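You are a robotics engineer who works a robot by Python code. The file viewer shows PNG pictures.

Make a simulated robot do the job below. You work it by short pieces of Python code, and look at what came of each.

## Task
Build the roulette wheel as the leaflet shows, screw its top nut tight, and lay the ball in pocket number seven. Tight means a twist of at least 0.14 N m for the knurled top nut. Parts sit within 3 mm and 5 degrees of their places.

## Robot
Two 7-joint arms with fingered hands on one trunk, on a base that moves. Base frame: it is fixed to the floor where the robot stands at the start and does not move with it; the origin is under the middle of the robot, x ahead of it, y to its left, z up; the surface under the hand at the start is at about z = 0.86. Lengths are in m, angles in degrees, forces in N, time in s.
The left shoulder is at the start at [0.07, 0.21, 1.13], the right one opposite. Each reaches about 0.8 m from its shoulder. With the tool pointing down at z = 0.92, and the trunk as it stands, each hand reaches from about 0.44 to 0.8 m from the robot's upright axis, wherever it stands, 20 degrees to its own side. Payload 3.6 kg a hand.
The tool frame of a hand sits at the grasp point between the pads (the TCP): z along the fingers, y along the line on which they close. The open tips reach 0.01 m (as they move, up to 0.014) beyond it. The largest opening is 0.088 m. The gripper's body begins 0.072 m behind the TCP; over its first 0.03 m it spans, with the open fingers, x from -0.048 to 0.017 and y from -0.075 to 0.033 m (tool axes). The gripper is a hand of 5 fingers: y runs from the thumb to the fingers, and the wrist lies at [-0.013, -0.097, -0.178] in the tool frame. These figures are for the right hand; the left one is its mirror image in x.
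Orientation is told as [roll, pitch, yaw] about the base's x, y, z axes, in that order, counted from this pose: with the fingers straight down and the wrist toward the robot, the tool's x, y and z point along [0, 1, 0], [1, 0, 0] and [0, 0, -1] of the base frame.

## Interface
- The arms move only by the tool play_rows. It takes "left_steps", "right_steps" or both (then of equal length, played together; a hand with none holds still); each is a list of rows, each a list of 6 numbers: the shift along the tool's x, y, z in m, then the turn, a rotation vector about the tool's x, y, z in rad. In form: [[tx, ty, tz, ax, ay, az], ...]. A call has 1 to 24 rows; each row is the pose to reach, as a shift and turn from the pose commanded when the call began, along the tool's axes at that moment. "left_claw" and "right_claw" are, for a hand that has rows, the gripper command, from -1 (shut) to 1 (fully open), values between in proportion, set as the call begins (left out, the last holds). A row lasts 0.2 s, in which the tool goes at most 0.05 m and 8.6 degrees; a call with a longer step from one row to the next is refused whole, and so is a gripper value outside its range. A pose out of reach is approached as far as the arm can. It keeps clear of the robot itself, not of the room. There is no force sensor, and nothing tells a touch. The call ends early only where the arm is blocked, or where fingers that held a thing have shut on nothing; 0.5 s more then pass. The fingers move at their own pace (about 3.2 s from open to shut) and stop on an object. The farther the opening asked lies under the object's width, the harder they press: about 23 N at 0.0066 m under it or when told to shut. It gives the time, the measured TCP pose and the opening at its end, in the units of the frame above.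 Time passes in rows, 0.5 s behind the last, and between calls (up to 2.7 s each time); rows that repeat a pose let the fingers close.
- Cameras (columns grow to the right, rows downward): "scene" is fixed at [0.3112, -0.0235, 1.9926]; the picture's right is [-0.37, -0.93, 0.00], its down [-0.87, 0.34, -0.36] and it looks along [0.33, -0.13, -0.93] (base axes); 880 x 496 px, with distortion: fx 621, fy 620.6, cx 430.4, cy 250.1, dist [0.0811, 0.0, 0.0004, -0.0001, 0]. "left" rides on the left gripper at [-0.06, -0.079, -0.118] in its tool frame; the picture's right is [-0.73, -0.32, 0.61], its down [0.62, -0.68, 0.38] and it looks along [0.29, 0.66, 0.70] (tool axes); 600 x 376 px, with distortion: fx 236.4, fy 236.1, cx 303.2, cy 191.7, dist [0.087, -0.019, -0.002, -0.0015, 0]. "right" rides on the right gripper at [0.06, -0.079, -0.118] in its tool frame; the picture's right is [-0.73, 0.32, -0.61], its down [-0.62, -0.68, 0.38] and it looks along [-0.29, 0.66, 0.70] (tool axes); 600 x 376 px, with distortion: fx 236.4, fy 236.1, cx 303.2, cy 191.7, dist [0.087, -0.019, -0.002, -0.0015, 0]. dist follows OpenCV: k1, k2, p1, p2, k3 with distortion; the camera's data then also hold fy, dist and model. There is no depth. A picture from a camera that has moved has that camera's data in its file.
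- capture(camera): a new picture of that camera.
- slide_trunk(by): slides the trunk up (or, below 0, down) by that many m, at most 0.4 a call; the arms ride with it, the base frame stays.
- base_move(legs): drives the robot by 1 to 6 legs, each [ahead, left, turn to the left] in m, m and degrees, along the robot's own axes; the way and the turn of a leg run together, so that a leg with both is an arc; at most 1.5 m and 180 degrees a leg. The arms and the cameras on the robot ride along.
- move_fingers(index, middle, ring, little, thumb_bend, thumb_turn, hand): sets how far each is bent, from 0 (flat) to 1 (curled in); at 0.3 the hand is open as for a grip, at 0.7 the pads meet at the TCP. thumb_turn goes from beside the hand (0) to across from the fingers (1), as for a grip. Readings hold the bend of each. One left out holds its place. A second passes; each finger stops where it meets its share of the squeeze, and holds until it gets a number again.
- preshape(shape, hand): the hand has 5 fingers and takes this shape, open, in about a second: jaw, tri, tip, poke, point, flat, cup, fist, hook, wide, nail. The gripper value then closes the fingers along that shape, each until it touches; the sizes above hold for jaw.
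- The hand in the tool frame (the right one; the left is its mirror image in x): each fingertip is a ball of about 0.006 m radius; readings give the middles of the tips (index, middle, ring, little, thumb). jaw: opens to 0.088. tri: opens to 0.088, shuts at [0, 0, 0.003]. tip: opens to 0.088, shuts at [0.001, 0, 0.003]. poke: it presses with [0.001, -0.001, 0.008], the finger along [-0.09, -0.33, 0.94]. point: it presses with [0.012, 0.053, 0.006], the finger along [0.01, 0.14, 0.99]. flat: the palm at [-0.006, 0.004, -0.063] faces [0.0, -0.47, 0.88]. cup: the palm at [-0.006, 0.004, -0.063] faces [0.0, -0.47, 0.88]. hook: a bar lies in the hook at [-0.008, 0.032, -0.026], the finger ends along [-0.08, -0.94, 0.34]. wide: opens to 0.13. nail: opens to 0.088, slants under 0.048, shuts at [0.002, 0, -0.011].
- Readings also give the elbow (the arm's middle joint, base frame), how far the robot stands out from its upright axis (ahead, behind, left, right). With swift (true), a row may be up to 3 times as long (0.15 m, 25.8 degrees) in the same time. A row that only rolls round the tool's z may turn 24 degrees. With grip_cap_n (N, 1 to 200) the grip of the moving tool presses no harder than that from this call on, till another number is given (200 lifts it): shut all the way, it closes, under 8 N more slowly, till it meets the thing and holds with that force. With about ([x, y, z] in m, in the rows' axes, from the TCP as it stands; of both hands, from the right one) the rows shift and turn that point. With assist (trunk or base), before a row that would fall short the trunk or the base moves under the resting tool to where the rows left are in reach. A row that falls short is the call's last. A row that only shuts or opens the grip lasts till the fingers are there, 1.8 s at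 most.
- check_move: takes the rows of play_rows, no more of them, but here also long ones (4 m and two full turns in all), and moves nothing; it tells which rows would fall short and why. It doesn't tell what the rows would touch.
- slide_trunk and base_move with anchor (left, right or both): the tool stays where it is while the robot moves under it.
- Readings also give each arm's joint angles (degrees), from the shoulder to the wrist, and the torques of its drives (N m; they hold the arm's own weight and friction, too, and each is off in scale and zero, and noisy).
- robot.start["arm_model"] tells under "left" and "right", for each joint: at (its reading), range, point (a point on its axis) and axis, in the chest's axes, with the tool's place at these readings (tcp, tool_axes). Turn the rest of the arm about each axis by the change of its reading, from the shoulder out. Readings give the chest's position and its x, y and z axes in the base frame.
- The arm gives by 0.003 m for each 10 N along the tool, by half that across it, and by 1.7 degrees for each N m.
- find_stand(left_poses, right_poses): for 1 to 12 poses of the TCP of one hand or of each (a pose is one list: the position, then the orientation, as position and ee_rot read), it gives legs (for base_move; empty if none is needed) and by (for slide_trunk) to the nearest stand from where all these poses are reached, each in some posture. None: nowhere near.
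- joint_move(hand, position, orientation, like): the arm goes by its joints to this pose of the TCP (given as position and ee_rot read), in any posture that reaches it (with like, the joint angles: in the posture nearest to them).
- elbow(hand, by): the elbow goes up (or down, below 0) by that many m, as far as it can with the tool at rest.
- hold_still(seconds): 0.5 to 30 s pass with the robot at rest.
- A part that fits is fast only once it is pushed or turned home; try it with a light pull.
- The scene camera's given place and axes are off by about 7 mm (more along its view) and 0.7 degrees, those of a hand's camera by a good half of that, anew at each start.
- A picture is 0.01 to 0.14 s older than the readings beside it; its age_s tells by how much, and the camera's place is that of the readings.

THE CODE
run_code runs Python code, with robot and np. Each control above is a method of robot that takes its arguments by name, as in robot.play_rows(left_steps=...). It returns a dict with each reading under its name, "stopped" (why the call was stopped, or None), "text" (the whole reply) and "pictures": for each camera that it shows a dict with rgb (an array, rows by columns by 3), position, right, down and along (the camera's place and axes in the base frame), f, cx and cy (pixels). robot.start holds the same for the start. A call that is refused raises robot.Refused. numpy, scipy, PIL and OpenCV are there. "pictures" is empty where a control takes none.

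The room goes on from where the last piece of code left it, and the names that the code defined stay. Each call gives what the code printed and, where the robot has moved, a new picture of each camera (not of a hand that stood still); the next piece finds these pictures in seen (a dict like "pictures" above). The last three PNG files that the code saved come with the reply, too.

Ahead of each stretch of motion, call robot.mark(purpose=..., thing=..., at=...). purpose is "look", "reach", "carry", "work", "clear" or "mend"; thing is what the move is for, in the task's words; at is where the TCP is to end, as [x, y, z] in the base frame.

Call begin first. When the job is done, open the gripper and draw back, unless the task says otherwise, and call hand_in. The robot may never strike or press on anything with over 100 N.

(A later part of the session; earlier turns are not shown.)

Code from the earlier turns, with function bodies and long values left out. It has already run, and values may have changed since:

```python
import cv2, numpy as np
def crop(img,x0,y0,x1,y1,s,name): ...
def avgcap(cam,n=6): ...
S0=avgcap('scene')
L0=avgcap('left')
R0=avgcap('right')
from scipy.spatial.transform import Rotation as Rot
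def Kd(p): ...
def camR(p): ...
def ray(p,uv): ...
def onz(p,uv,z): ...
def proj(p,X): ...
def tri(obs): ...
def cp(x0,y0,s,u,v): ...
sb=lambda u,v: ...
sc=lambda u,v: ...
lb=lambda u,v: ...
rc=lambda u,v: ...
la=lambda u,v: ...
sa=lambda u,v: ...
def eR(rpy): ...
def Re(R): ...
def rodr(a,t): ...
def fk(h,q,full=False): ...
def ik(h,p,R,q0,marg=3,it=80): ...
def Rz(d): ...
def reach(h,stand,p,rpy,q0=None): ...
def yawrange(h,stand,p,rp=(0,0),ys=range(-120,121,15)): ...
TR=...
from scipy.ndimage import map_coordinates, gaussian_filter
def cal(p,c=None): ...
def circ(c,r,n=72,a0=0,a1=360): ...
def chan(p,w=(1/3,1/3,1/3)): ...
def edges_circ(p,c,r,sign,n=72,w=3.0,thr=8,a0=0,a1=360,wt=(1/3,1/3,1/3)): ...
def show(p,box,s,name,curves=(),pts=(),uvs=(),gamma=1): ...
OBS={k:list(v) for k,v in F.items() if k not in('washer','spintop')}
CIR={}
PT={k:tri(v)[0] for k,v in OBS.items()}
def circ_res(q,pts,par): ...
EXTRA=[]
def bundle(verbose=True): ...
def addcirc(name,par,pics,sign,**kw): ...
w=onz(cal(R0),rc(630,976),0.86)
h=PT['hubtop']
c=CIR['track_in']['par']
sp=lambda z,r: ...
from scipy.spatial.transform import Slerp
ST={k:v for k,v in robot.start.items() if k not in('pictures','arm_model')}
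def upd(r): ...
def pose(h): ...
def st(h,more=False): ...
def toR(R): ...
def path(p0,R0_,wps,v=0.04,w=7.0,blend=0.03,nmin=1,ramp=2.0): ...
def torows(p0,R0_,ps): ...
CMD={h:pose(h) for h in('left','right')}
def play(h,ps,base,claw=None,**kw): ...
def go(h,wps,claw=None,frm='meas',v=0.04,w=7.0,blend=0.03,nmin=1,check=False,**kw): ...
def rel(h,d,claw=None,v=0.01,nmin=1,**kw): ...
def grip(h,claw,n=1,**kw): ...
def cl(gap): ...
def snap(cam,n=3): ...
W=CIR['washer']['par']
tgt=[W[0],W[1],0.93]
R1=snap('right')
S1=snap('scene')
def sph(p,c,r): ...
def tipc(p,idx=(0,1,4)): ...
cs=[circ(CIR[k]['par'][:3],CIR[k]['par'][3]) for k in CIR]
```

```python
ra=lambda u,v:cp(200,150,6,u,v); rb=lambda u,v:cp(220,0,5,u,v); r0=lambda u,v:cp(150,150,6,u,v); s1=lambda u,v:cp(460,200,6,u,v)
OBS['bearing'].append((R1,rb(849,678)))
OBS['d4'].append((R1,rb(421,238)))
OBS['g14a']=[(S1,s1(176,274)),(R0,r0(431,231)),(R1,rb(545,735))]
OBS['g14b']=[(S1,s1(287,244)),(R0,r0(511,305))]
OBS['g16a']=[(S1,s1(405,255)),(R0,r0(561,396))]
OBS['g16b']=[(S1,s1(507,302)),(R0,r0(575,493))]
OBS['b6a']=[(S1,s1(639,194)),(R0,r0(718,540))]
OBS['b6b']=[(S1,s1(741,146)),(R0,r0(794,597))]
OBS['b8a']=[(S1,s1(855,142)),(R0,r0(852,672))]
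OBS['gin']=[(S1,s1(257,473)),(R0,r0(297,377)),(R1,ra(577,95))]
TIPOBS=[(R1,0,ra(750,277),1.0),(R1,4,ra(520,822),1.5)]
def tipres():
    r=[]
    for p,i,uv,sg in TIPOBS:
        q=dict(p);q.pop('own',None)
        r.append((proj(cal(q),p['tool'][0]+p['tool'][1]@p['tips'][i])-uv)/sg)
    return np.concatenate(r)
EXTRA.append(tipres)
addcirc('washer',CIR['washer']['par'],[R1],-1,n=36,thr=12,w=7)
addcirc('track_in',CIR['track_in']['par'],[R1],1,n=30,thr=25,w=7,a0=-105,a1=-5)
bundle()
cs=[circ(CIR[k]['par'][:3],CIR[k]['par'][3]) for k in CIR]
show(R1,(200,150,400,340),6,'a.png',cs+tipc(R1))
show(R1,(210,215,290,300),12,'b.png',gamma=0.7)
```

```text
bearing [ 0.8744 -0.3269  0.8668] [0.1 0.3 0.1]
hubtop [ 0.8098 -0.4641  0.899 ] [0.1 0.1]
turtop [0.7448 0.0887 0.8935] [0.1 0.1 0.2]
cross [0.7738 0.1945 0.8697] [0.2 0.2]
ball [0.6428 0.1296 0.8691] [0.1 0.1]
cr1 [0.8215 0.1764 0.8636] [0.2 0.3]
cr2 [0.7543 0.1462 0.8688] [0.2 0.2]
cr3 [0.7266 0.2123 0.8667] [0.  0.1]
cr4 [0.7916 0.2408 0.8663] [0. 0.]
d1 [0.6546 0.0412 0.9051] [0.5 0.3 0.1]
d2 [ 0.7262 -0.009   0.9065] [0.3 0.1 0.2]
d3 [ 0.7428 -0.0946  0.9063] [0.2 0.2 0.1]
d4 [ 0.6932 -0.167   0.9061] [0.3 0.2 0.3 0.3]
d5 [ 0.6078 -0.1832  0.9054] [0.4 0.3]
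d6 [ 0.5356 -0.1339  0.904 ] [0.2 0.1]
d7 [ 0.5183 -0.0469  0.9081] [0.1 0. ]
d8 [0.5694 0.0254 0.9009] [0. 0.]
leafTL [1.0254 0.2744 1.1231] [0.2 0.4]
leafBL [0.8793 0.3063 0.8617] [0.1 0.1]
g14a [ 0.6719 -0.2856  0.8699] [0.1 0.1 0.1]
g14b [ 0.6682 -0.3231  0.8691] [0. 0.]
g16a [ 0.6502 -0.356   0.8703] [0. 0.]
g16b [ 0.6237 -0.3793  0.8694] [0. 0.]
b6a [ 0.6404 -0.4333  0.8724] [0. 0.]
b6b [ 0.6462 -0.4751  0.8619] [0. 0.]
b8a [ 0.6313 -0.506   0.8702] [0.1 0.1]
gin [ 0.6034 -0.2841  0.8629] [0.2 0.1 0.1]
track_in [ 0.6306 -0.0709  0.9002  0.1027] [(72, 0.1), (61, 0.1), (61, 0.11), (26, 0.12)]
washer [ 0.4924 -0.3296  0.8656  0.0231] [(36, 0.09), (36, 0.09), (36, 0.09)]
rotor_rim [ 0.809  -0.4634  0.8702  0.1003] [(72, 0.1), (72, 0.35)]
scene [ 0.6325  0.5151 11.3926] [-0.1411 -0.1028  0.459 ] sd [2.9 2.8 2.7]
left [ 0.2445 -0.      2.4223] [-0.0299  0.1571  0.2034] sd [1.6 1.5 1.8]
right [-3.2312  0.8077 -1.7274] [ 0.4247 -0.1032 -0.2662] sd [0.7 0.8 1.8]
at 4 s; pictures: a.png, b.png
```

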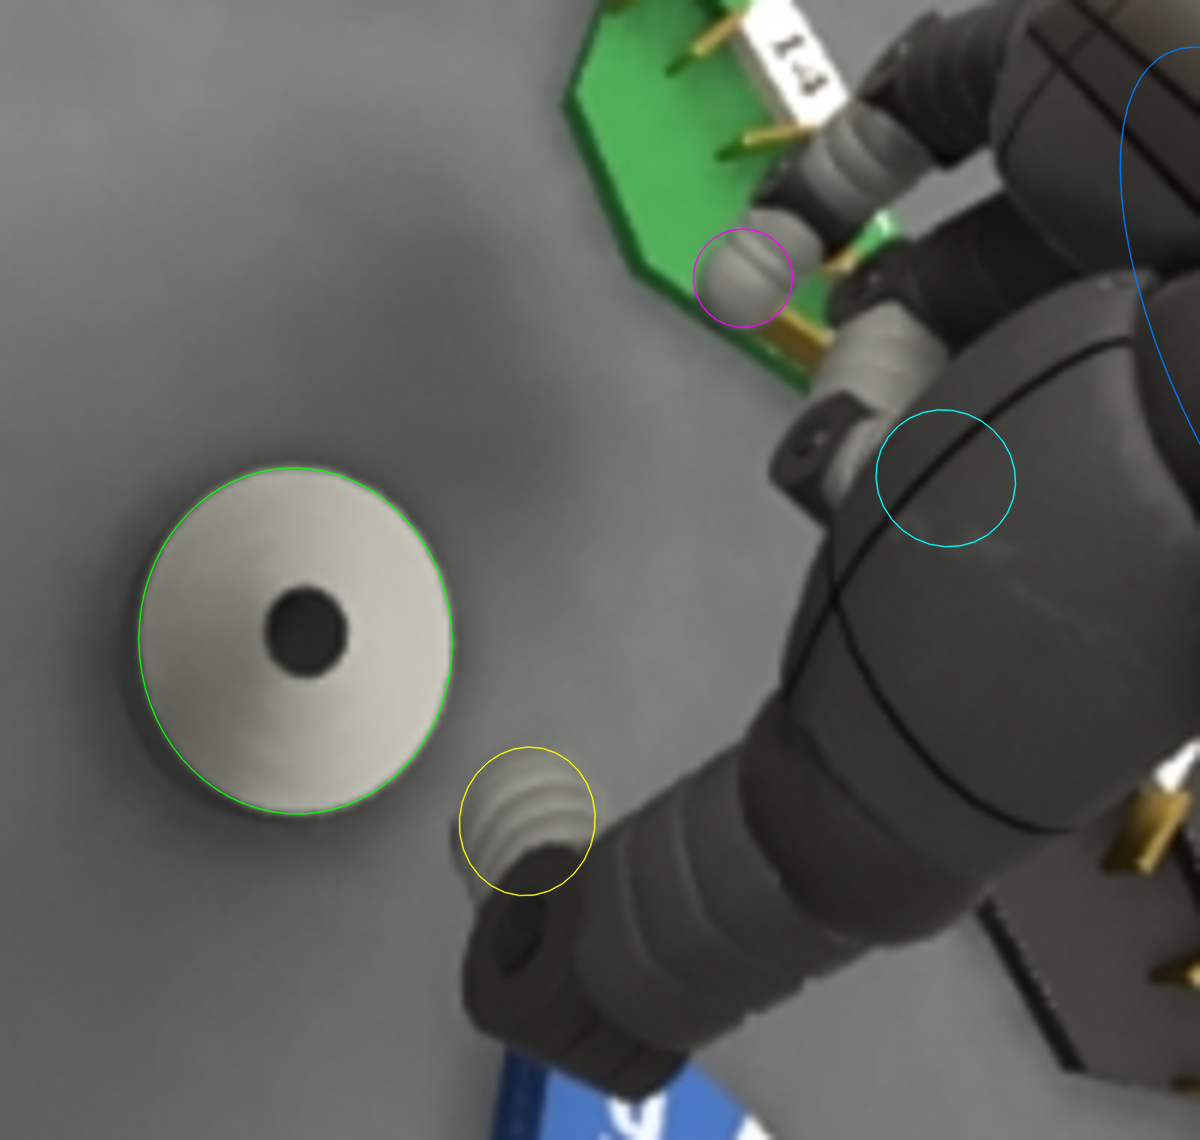

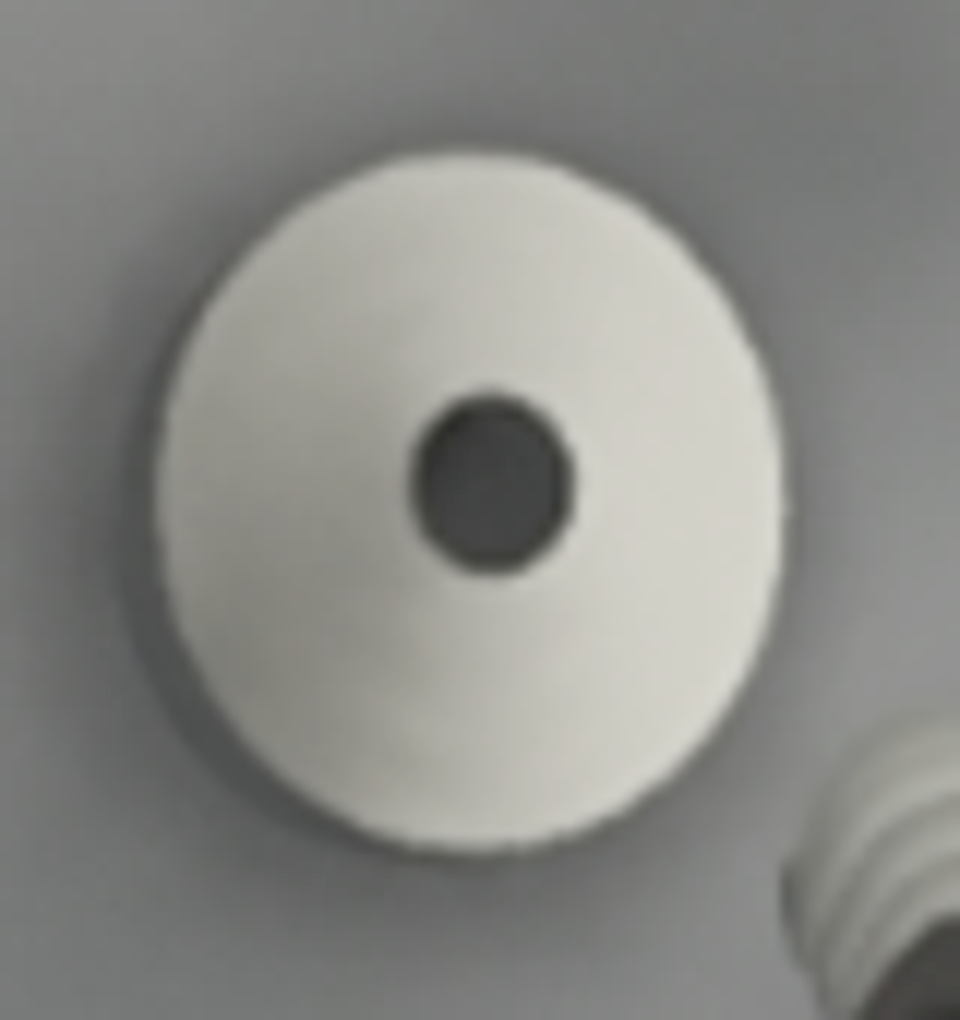

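```python
W=CIR['washer']['par']
show(R1,(210,215,290,300),12,'a.png',[circ([W[0],W[1],z],W[3]) for z in (W[2]-0.008,)]+[circ(W[:3],0.0065)],gamma=0.7)
g=chan(R1)
q=cal(R1);d=q['position'][:2]-W[:2];a0=np.degrees(np.arctan2(d[1],d[0]))
for z in np.arange(0.852,0.867,0.001):
    uv=proj(q,circ([W[0],W[1],z],0.023,20,a0-30,a0+30));print(round(z,3),round(map_coordinates(g,[uv[:,1],uv[:,0]],order=1).mean(),1),end=' | ')
def ori(yaw,tilt=0,pit=0): return eR([0,0,yaw])@Rot.from_euler('y',tilt,degrees=True).as_matrix()@Rot.from_euler('x',pit,degrees=True).as_matrix()
print()
for k in ('washer','sp_hi','sp_lo'):
    print(k,''.join('#' if reach('right',(0,0,0,1.13),TR[k],Re(ori(y,30)),ST['right_joint angles']) is not None else ('.' if y else ':') for y in range(-120,121,15)))
for stn in [(0.18,0,0,1.13),(0.2,-0.05,0,1.13)]:
  for k in ('bearing','sp_hi','sp_lo'):
    print(stn,k,''.join('#' if reach('right',stn,TR[k],Re(ori(y,30)),ST['right_joint angles']) is not None else ('.' if y else ':') for y in range(-120,121,15)))
C=CIR['track_in']['par']
go('right',[([W[0],W[1],0.868],ori(15,30)),([W[0],W[1],1.0],ori(15,30)),([C[0],C[1],1.01],ori(15,30)),([C[0],C[1],0.88],ori(15,30))],check=True)
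```

```text
0.852 65.3 | 0.853 64.6 | 0.854 63.9 | 0.855 63.0 | 0.856 61.6 | 0.857 58.5 | 0.858 54.7 | 0.859 51.8 | 0.86 50.3 | 0.861 50.0 | 0.862 50.1 | 0.863 51.7 | 0.864 57.2 | 0.865 70.0 | 0.866 85.2 | 0.867 96.6 | 
washer ...##########....
sp_hi ...#########.....
sp_lo .....#######.....
(0.18, 0, 0, 1.13) bearing .########........
(0.18, 0, 0, 1.13) sp_hi .....##########..
(0.18, 0, 0, 1.13) sp_lo ......##########.
(0.2, -0.05, 0, 1.13) bearing ##########.......
(0.2, -0.05, 0, 1.13) sp_hi ......#########..
(0.2, -0.05, 0, 1.13) sp_lo ......##########.
21 rows; right hand would fall short: row 17, 18, 19, 20, 21 (row 17: joint 1, 2 at its end (1 is at the shoulder); short by 0.006 m and 0.0 degrees; another posture of the arm reaches the last pose; with assist the robot looks for a place from which the rows are in reach)
right fingertips at the last pose, as now bent (base frame): [[0.664, -0.065, 0.885], [0.633, -0.097, 0.911], [0.634, -0.113, 0.91], [0.636, -0.124, 0.91], [0.595, -0.083, 0.885]]
at 4 s; pictures: scene, a.png
```

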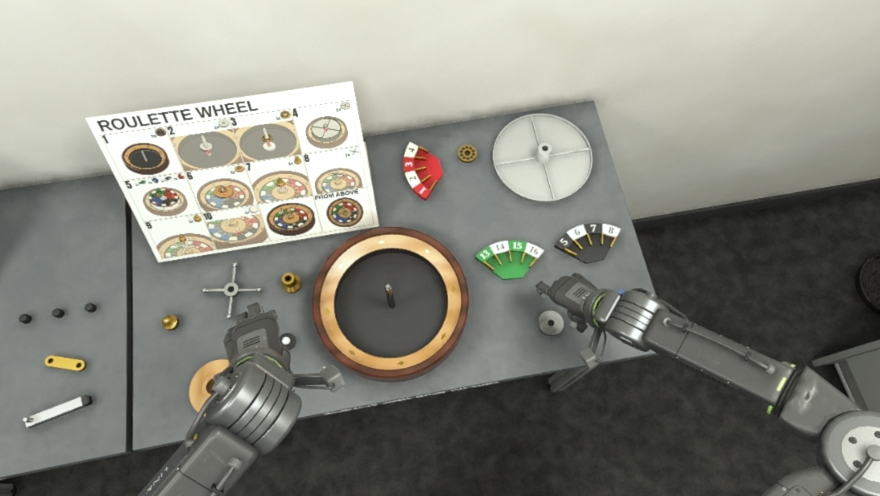

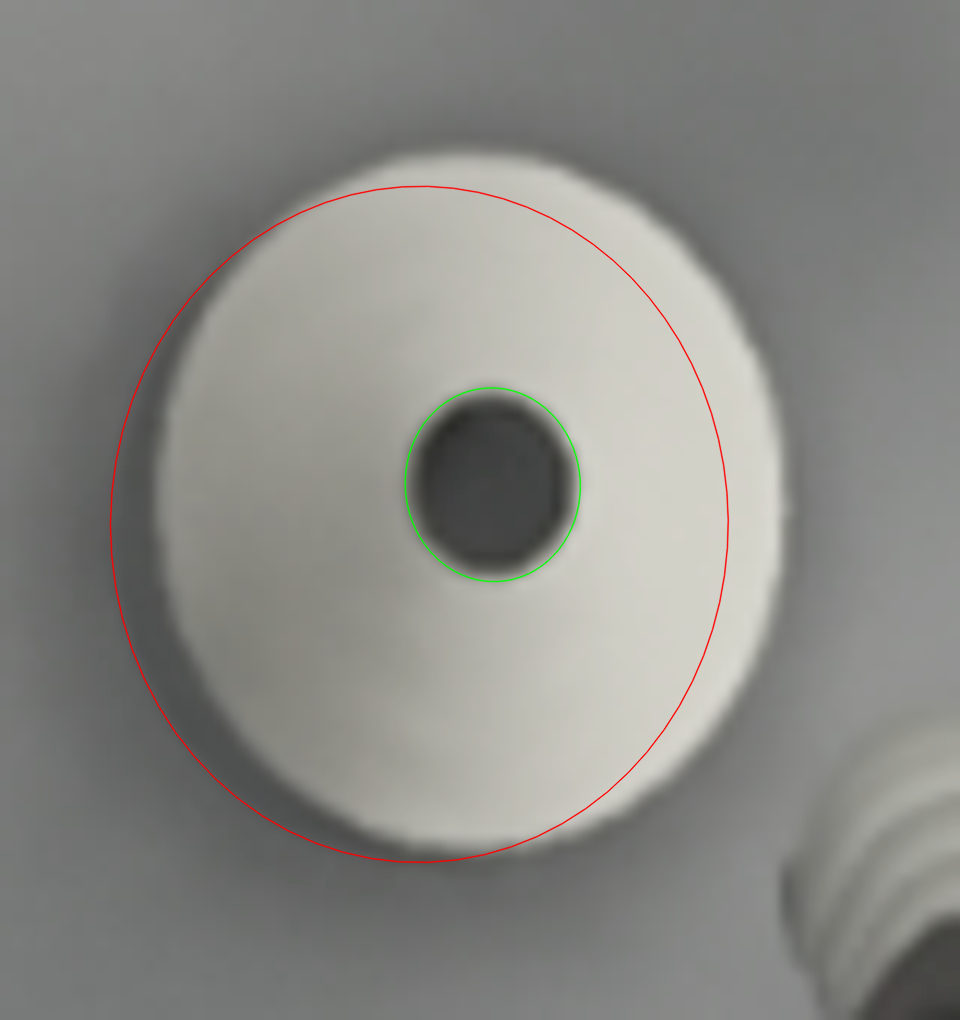

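```python
def chest(): return np.array(ST['chest position']),np.array(ST['chest axes']).T
def ikw(h,p,R,q0):
    c,Rc=chest();return ik(h,Rc.T@(np.array(p)-c),Rc.T@toR(R),q0)
def fkw(h,q):
    c,Rc=chest();p,R,pts,_=fk(h,q,True);return c+Rc@p,Rc@R,c+pts@Rc.T
qc=np.array(ST['right_joint angles'])
for seed in ([10,70,-20,100,80,-20,20],[30,65,-40,100,80,-20,20],[50,65,-60,100,80,-20,20]):
    q,e=ikw('right',[W[0],W[1],0.93],ori(10,30),seed)
    print(np.round(q),e,'elbow',fkw('right',q)[2][3])
    for a in (0.25,0.5,0.75): 
        p,R,_=fkw('right',qc+(q-qc)*a);print('   ',p,Re(R))
    for p in ([W[0],W[1],0.868],[C[0],C[1],1.01],[C[0],C[1],0.88]):
        q,e=ikw('right',p,ori(10,30),q);print('  ->',np.round(q),round(e,4),fkw('right',q)[2][3])
```

```text
[ 23.  76. -22. 103. 101. -53.  11.] 6.592887651367403e-06 elbow [ 0.1282 -0.505   1.0626]
    [ 0.4848 -0.3804  0.9418] [ 4.6429 -0.9323 10.6531]
    [ 0.478  -0.3941  0.9373] [12.4566 -0.7761  5.5171]
    [ 0.4807 -0.3753  0.9296] [21.481  -0.1021  5.3052]
  -> [ 18.  72. -24.  99.  99. -48.   5.] 0.0002 [ 0.1275 -0.4986  1.0388]
  -> [ 65.  28. -44.  84.  64. -72.  40.] 0.0002 [ 0.334  -0.3351  1.0319]
  -> [ 52.  28. -47.  81.  60. -58.  35.] 0.0 [ 0.3054 -0.3338  0.9748]
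[ 35.  80. -38. 103. 106. -48.   9.] 2.3961930542668806e-06 elbow [ 0.1289 -0.5094  1.0867]
    [ 0.4824 -0.3844  0.9417] [ 4.7346 -0.8249 10.1827]
    [ 0.4748 -0.3982  0.9363] [12.8788 -0.7087  4.9333]
    [ 0.4788 -0.377   0.9284] [22.0138 -0.1098  4.9675]
  -> [ 29.  77. -41.  99. 105. -42.   3.] 0.0001 [ 0.1322 -0.5049  1.0661]
  -> [ 69.  31. -51.  84.  68. -68.  42.] 0.0 [ 0.3337 -0.3472  1.0486]
  -> [ 56.  30. -54.  81.  63. -54.  37.] 0.0 [ 0.3095 -0.3453  0.9914]
[ 52.  83. -58. 103. 110. -45.   8.] 3.979852844617646e-06 elbow [ 0.1304 -0.5111  1.1038]
    [ 0.4789 -0.3919  0.9421] [ 4.8337 -0.8299  9.2149]
    [ 0.4698 -0.4053  0.9346] [13.6228 -0.7554  3.7203]
    [ 0.4759 -0.3795  0.9259] [22.9873 -0.1749  4.2812]
  -> [ 47.  80. -62.  99. 111. -37.   1.] 0.0001 [ 0.1373 -0.5076  1.0866]
  -> [ 76.  35. -64.  84.  75. -60.  45.] 0.0 [ 0.3328 -0.3635  1.0805]
  -> [ 64.  34. -68.  81.  70. -47.  41.] 0.0 [ 0.317  -0.36    1.0232]
at 4 s; pictures: none, as the robot has not moved
```

```python
robot.mark(purpose='reach',thing='washer',at=[W[0],W[1],0.868])
upd(robot.preshape(shape='tip',hand='right'));st('right',True)
def jmove(h,p,R,like):
    r=upd(robot.joint_move(hand=h,position=[float(x) for x in p],orientation=[float(x) for x in Re(toR(R))],like=[float(x) for x in like]));CMD[h]=(np.array(p,float),toR(R));st(h,True);return r
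jmove('right',[W[0],W[1],0.92],ori(10,30),[35,80,-38,103,106,-48,9])
R2=snap('right')
cs=[circ(CIR[k]['par'][:3],CIR[k]['par'][3]) for k in CIR]
show(R2,(100,0,450,376),3,'a.png',cs+tipc(R2))
```

```text
right t 4.8 [0.4957, -0.3329, 0.9311] [-0.1, 0.2, 20.0] gap 0.083 q [-32.5, 112.0, 16.9, 113.8, 87.8, -31.3, 19.9] tq [8.78, 8.25, 5.61, -1.5, -0.07, 0.46, -0.02]
  tips [[0.0004, 0.0484, 0.0016], [-0.0075, -0.003, -0.0393], [-0.0207, -0.0067, -0.0459], [-0.0304, -0.0074, -0.0514], [0.0011, -0.0497, 0.0007]] bend [0.3, 0.93, 0.95, 0.96, 0.35, 0.98] elbow [0.1588, -0.4923, 1.221] chest [0.0031, -0.0007, 1.1308]
right t 7.0 [0.493, -0.3295, 0.9202] [30.2, 0.2, 10.0] gap 0.0872 q [32.6, 79.9, -36.6, 102.7, 105.2, -47.8, 9.2] tq [7.42, 10.22, 6.55, 0.72, 0.22, 0.6, 0.02]
  tips [[0.0004, 0.0484, 0.0016], [-0.0075, -0.003, -0.0393], [-0.0207, -0.0067, -0.0459], [-0.0304, -0.0074, -0.0514], [-0.0004, -0.0518, 0.0006]] bend [0.3, 0.93, 0.95, 0.96, 0.29, 0.97] elbow [0.1288, -0.5101, 1.083] chest [0.003, -0.0009, 1.1308]
at 7 s; pictures: scene, right, a.png
```

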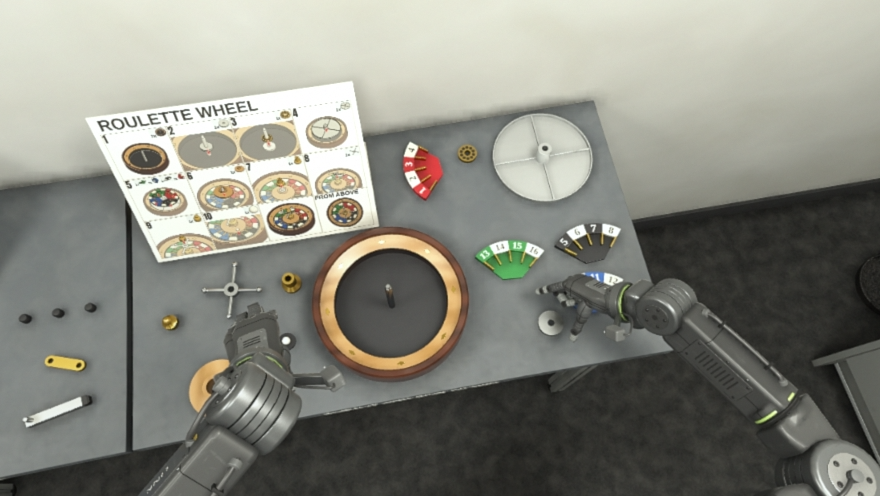

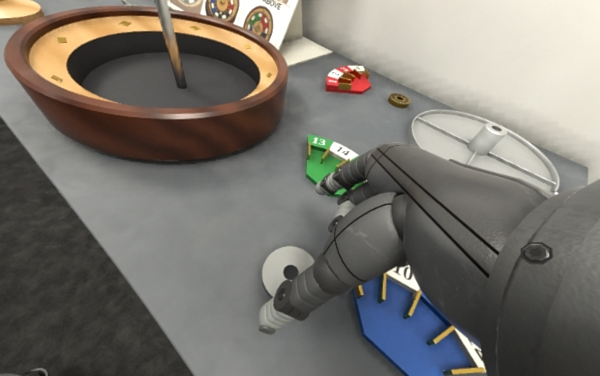

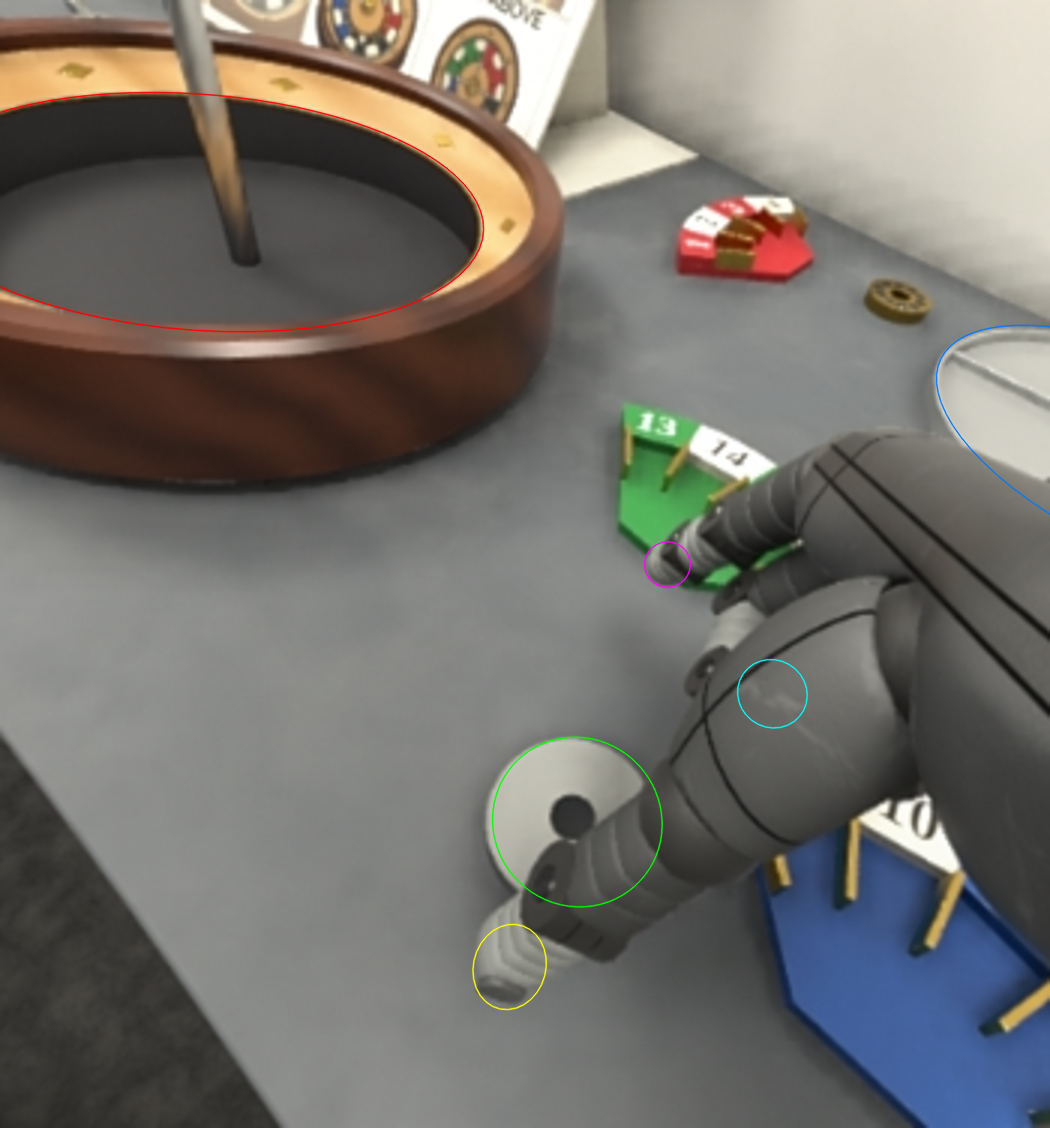

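```python
r2=lambda u,v:cp(100,0,3,u,v)
OBS['bearing'].append((R2,r2(899,295)))
for k,uv in dict(d1=(76,70),d2=(285,84),d3=(443,141),d4=(507,226),g14a=(702,424)).items(): OBS[k].append((R2,r2(*uv)))
OBS['hubtop'].append((R2,(496,128)))
for k in ('b6b','cr1','cr2','cr3','cr4','leafTL','b6a','g16a'): OBS.pop(k)
addcirc('washer_hole',np.r_[W[:3],0.0062],[R1],1,n=24,thr=12,w=3)
addcirc('washer_hole',np.r_[W[:3],0.0062],[R2],1,n=24,thr=25,w=3.5)
addcirc('washer_hole',np.r_[W[:3],0.0062],[S0,R0],1,n=16,thr=15,w=2)
addcirc('track_in',CIR['track_in']['par'],[R2],1,n=50,thr=25,w=3,a0=-70,a1=190)
addcirc('rotor_rim',CIR['rotor_rim']['par'],[R2],-1,n=20,thr=12,w=3,a0=-70,a1=50)
CIR['rotor_rim']['obs']=[o for o in CIR['rotor_rim']['obs'] if o[0] is not R0]
EXTRA.append(lambda:(CIR['washer']['par'][:3]-CIR['washer_hole']['par'][:3])/0.0001)
bundle()
cs=[circ(CIR[k]['par'][:3],CIR[k]['par'][3]) for k in CIR]
show(R2,(300,50,600,250),4,'a.png',cs,pts=[PT['hubtop']])
show(R2,(330,240,500,376),6,'b.png')
show(R2,(0,0,300,170),4,'c.png',cs)
```

```text
bearing [ 0.8721 -0.3264  0.8682] [0.1 0.3 0.1 0. ]
hubtop [ 0.8069 -0.463   0.9019] [0.1 0.2 0. ]
turtop [0.7432 0.0891 0.8943] [0.  0.1 0.1]
cross [0.7729 0.1951 0.8691] [0.1 0.1]
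ball [0.6424 0.1304 0.8665] [0. 0.]
d1 [0.6528 0.0413 0.9068] [0.4 0.3 0.1 0.2]
d2 [ 0.7248 -0.0086  0.9073] [0.3 0.1 0.2 0.1]
d3 [ 0.7413 -0.094   0.9069] [0.3 0.4 0.1 0.4]
d4 [ 0.6917 -0.1665  0.907 ] [0.2 0.2 0.4 0.3 0.4]
d5 [ 0.6059 -0.1828  0.9072] [0.4 0.3]
d6 [ 0.5339 -0.1335  0.9059] [0.2 0.1]
d7 [ 0.5167 -0.0466  0.9102] [0.1 0. ]
d8 [0.5675 0.0256 0.9031] [0.1 0.1]
leafBL [0.8782 0.307  0.8614] [0.1 0.1]
g14a [ 0.67   -0.2853  0.8717] [0.1 0.  0.3 0.3]
g14b [ 0.6661 -0.3225  0.8709] [0. 0.]
g16b [ 0.6217 -0.3786  0.8715] [0. 0.]
b8a [ 0.6292 -0.5051  0.8723] [0.  0.1]
gin [ 0.6015 -0.2836  0.8647] [0.2 0.1 0.1]
track_in [ 0.6289 -0.0706  0.9015  0.1026] [(72, 0.09), (61, 0.1), (61, 0.11), (26, 0.14), (49, 0.09)]
washer [ 0.4905 -0.3289  0.868   0.023 ] [(36, 0.09), (36, 0.1), (36, 0.09)]
rotor_rim [ 0.807  -0.4629  0.8713  0.1001] [(72, 0.1), (20, 0.12)]
washer_hole [ 0.4905 -0.3289  0.868   0.006 ] [(24, 0.08), (18, 0.11), (16, 0.17), (16, 0.1)]
scene [ 0.5747 -0.8525 10.1027] [-0.2662 -0.0829  0.4743] sd [2.9 2.9 2.4]
left [0.2052 1.1018 0.9993] [-0.0691  0.1473  0.0814] sd [1.5 1.5 1.5]
right [-3.2401  0.1409 -3.6095] [ 0.3695 -0.1033 -0.3068] sd [0.6 0.6 1.3]
at 7 s; pictures: a.png, b.png, c.png
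```

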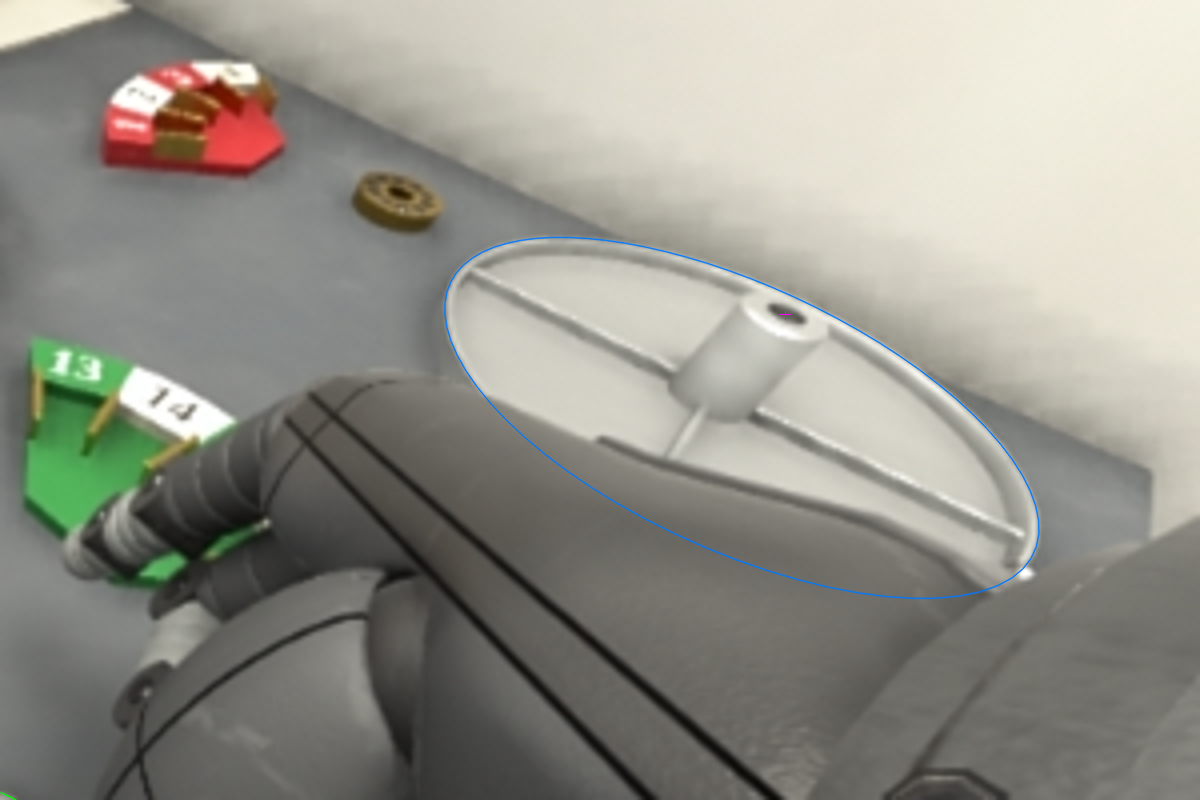

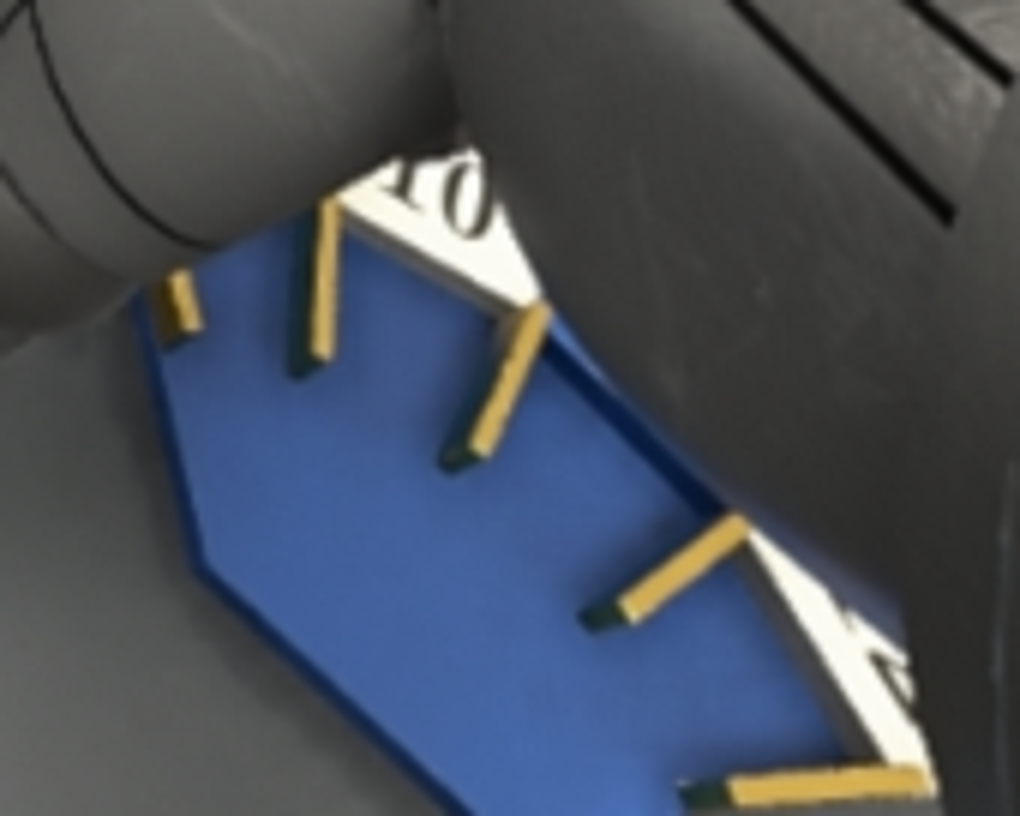

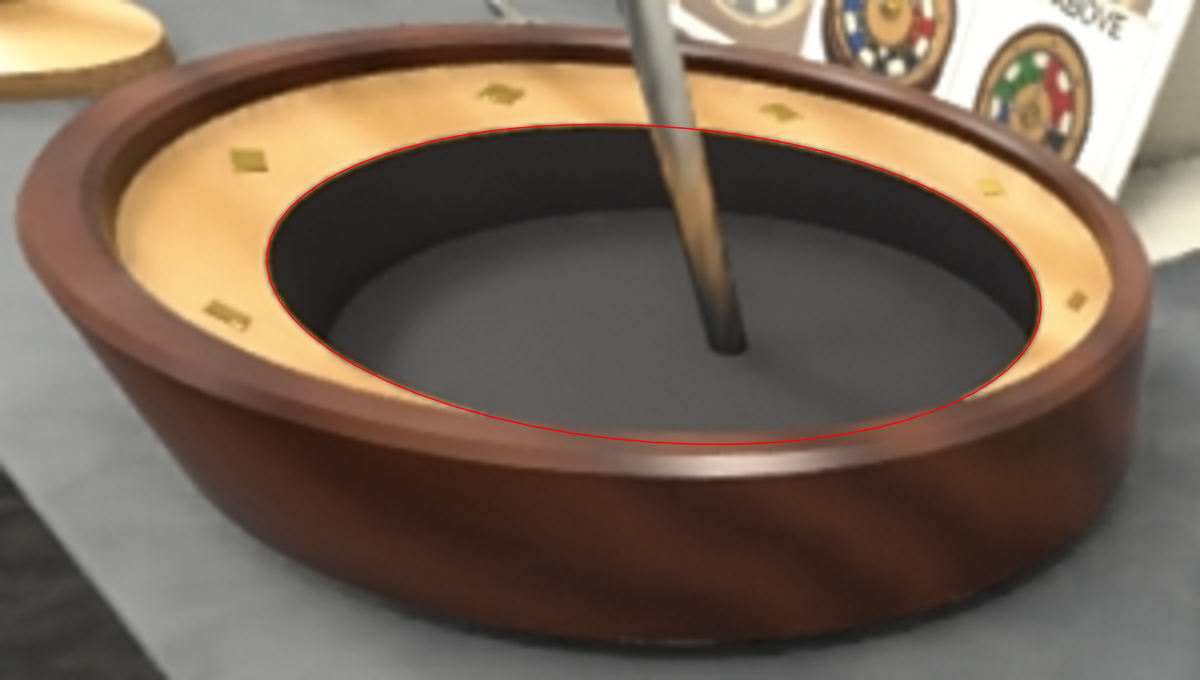

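```python
W=CIR['washer']['par'].copy();Rw=ori(10,30)
def mid(h,idx=(0,4)):
    t=np.array(ST[h+'_fingertips']);return t[list(idx)].mean(0)
def tipsw(h):
    p,R=pose(h);return p+np.array(ST[h+'_fingertips'])@R.T
t=np.array([W[0],W[1],0.874])-Rw@[0.0005,0,0.006]
go('right',[(t,Rw)],claw=cl(0.056),v=0.012);st('right',True);print(tipsw('right'))
R3=snap('right')
show(R3,(200,140,400,330),6,'a.png',[circ(W[:3],W[3]),circ(W[:3],0.006),circ([W[0],W[1],0.860],W[3])]+tipc(R3))
```

```text
right t 8.5 [0.4917, -0.3319, 0.8803] [29.8, -0.1, 9.8] gap 0.0541 q [28.1, 78.5, -38.0, 100.9, 105.2, -42.6, 4.7] tq [7.08, 9.83, 6.29, 1.04, 0.2, 0.49, 0.09]
right t 8.5 [0.4917, -0.3319, 0.8803] [29.8, -0.1, 9.8] gap 0.0541 q [28.1, 78.5, -38.0, 100.9, 105.2, -42.6, 4.7] tq [7.08, 9.83, 6.29, 1.04, 0.2, 0.49, 0.09]
  tips [[-0.0002, 0.0341, 0.0029], [-0.0074, -0.0027, -0.0406], [-0.0209, -0.0051, -0.0472], [-0.0304, -0.0074, -0.0514], [-0.0001, -0.0341, 0.0027]] bend [0.44, 0.93, 0.95, 0.96, 0.46, 0.99] elbow [0.1264, -0.5064, 1.0708] chest [0.003, -0.0009, 1.1308]
[[ 0.5251 -0.3248  0.8777]
 [ 0.4935 -0.3586  0.9118]
 [ 0.4937 -0.3738  0.9109]
 [ 0.4932 -0.3843  0.9098]
 [ 0.4579 -0.3365  0.8778]]
at 8 s; pictures: scene, right, a.png
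```

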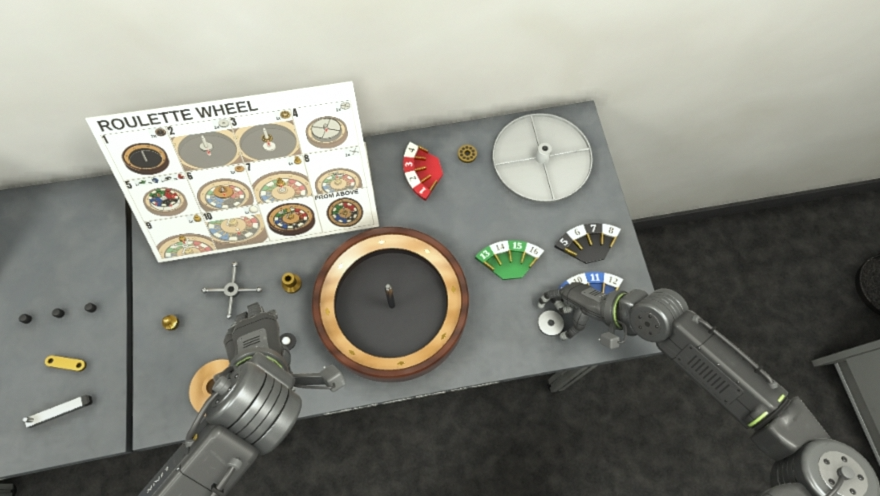

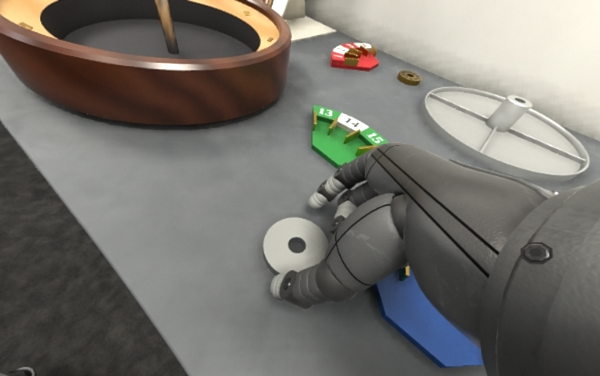

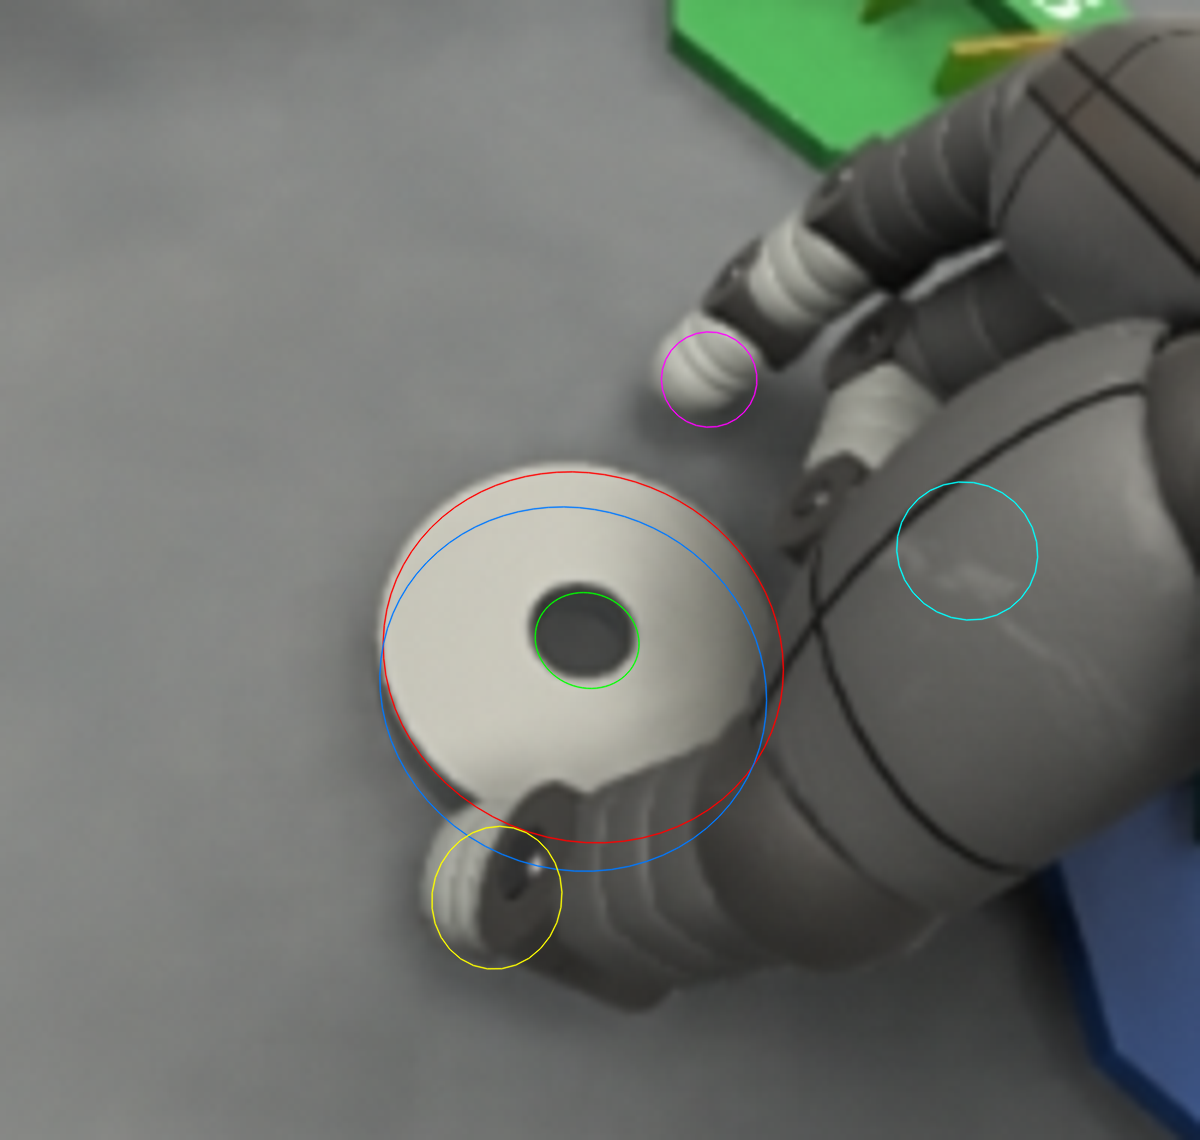

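```python
r3=lambda u,v:cp(200,140,6,u,v)
TIPOBS.append((R3,0,r3(705,369),0.8));TIPOBS.append((R3,4,r3(489,888),1.5))
addcirc('washer_hole',CIR['washer_hole']['par'],[R3],1,n=24,thr=25,w=3.5)
addcirc('washer',CIR['washer']['par'],[R3],-1,n=30,thr=12,w=3.5,a0=-50,a1=160)
addcirc('track_in',CIR['track_in']['par'],[R3],1,n=50,thr=25,w=3,a0=-60,a1=180)
addcirc('rotor_rim',CIR['rotor_rim']['par'],[R3],-1,n=20,thr=12,w=3,a0=-90,a1=50)
addcirc('hub_hole',np.r_[PT['hubtop'],0.006],[R3,R2,S0,R0],1,n=16,thr=15,w=1.5)
bundle()
show(R3,(380,50,600,200),5,'a.png',[circ(CIR[k]['par'][:3],CIR[k]['par'][3]) for k in CIR],pts=[PT['bearing']])
```

```text
bearing [ 0.8721 -0.3264  0.8684] [0.1 0.3 0.1 0. ]
hubtop [ 0.8069 -0.4631  0.9022] [0.1 0.2 0. ]
turtop [0.743  0.0894 0.8943] [0.1 0.  0.1]
cross [0.7726 0.1956 0.869 ] [0.1 0.1]
ball [0.642  0.1307 0.8666] [0.1 0.1]
d1 [0.6525 0.0414 0.9069] [0.4 0.3 0.2 0.2]
d2 [ 0.7245 -0.0084  0.9074] [0.3 0.1 0.3 0.1]
d3 [ 0.7411 -0.0939  0.907 ] [0.3 0.4 0.2 0.4]
d4 [ 0.6915 -0.1664  0.9072] [0.2 0.1 0.4 0.3 0.4]
d5 [ 0.6057 -0.1829  0.9073] [0.4 0.3]
d6 [ 0.5335 -0.1337  0.906 ] [0.2 0.1]
d7 [ 0.5164 -0.0466  0.9101] [0.1 0.1]
d8 [0.567  0.0257 0.9034] [0.1 0.1]
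leafBL [0.8779 0.3077 0.8613] [0.1 0.1]
g14a [ 0.6698 -0.2854  0.872 ] [0.1 0.  0.3 0.3]
g14b [ 0.6661 -0.3228  0.8709] [0. 0.]
g16b [ 0.6216 -0.379   0.8714] [0. 0.]
b8a [ 0.6291 -0.5056  0.8724] [0.1 0.1]
gin [ 0.6012 -0.2838  0.8649] [0.2 0.1 0.1]
track_in [ 0.6287 -0.0705  0.9015  0.1026] [(72, 0.1), (61, 0.1), (61, 0.12), (26, 0.14), (49, 0.1), (26, 0.25)]
washer [ 0.4901 -0.3292  0.8686  0.0229] [(36, 0.11), (36, 0.11), (36, 0.09), (29, 0.12)]
rotor_rim [ 0.807  -0.4628  0.8717  0.1001] [(72, 0.12), (20, 0.11), (18, 0.3)]
washer_hole [ 0.4901 -0.3292  0.8686  0.0061] [(24, 0.06), (18, 0.09), (16, 0.19), (16, 0.11), (24, 0.11)]
hub_hole [ 0.807  -0.4632  0.9023  0.0059] [(13, 0.16), (16, 0.12), (16, 0.11), (16, 0.18)]
scene [ 0.966  -1.5436  8.6124] [-0.3045 -0.0965  0.4345] sd [2.8 2.8 2.2]
left [0.1637 1.2118 0.4199] [-0.0986  0.1273  0.064 ] sd [1.4 1.5 1.4]
right [-2.9286  0.5585 -4.3939] [ 0.3885 -0.1074 -0.3621] sd [0.5 0.5 1.1]
at 8 s; pictures: a.png
```

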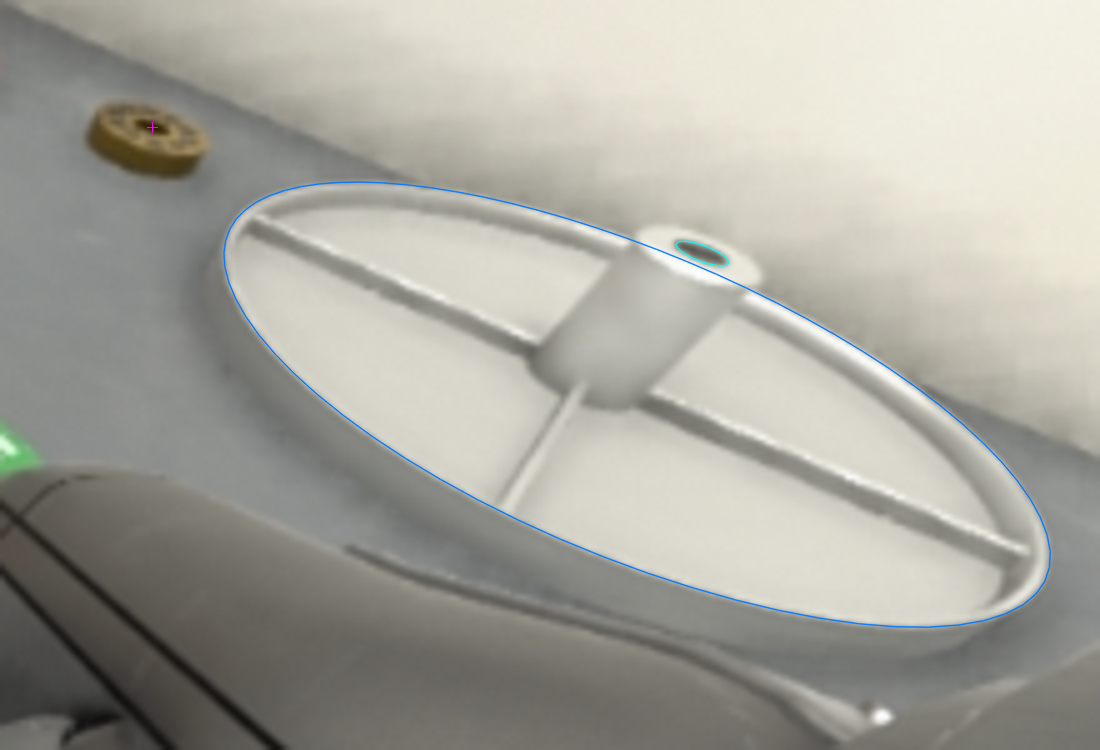

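```python
W=CIR['washer']['par'].copy()
t=np.array([W[0],W[1],0.8668])-Rw@[0,0,0.003]
go('right',[(t,Rw)],v=0.006);print(t,tipsw('right')[[0,4]])
grip('right',-1,n=1,grip_cap_n=10);print(tipsw('right')[[0,4]])
R4=snap('right')
show(R4,(200,140,400,330),6,'a.png',[circ(W[:3],W[3]),circ(W[:3],0.006)]+tipc(R4))
```

```text
right t 9.5 [0.4902, -0.3308, 0.8702] [29.8, -0.1, 9.8] gap 0.0543 q [27.1, 78.0, -38.4, 100.5, 105.1, -41.6, 4.0] tq [6.87, 9.34, 5.26, 0.54, 0.06, 0.24, -0.06]
[ 0.4903 -0.3306  0.8694] [[ 0.5236 -0.3237  0.8676]
 [ 0.4562 -0.3351  0.8682]]
right t 11.3 [0.4903, -0.3307, 0.87] [29.8, -0.1, 9.8] gap 0.0388 q [27.1, 78.0, -38.4, 100.5, 105.0, -41.6, 4.0] tq [6.42, 10.01, 5.2, 0.82, 0.02, 0.26, -0.08]
  tips [[0.0, 0.0237, 0.0021], [-0.008, -0.0034, -0.0453], [-0.0211, -0.0066, -0.052], [-0.0304, -0.0072, -0.0559], [0.0014, -0.0269, 0.0022]] bend [0.53, 0.98, 0.99, 1.0, 0.52, 1.0] elbow [0.1285, -0.5072, 1.0678] chest [0.0026, -0.0007, 1.1308]
[[ 0.5135 -0.3256  0.8682]
 [ 0.4634 -0.333   0.8687]]
at 11 s; pictures: scene, right, a.png
```

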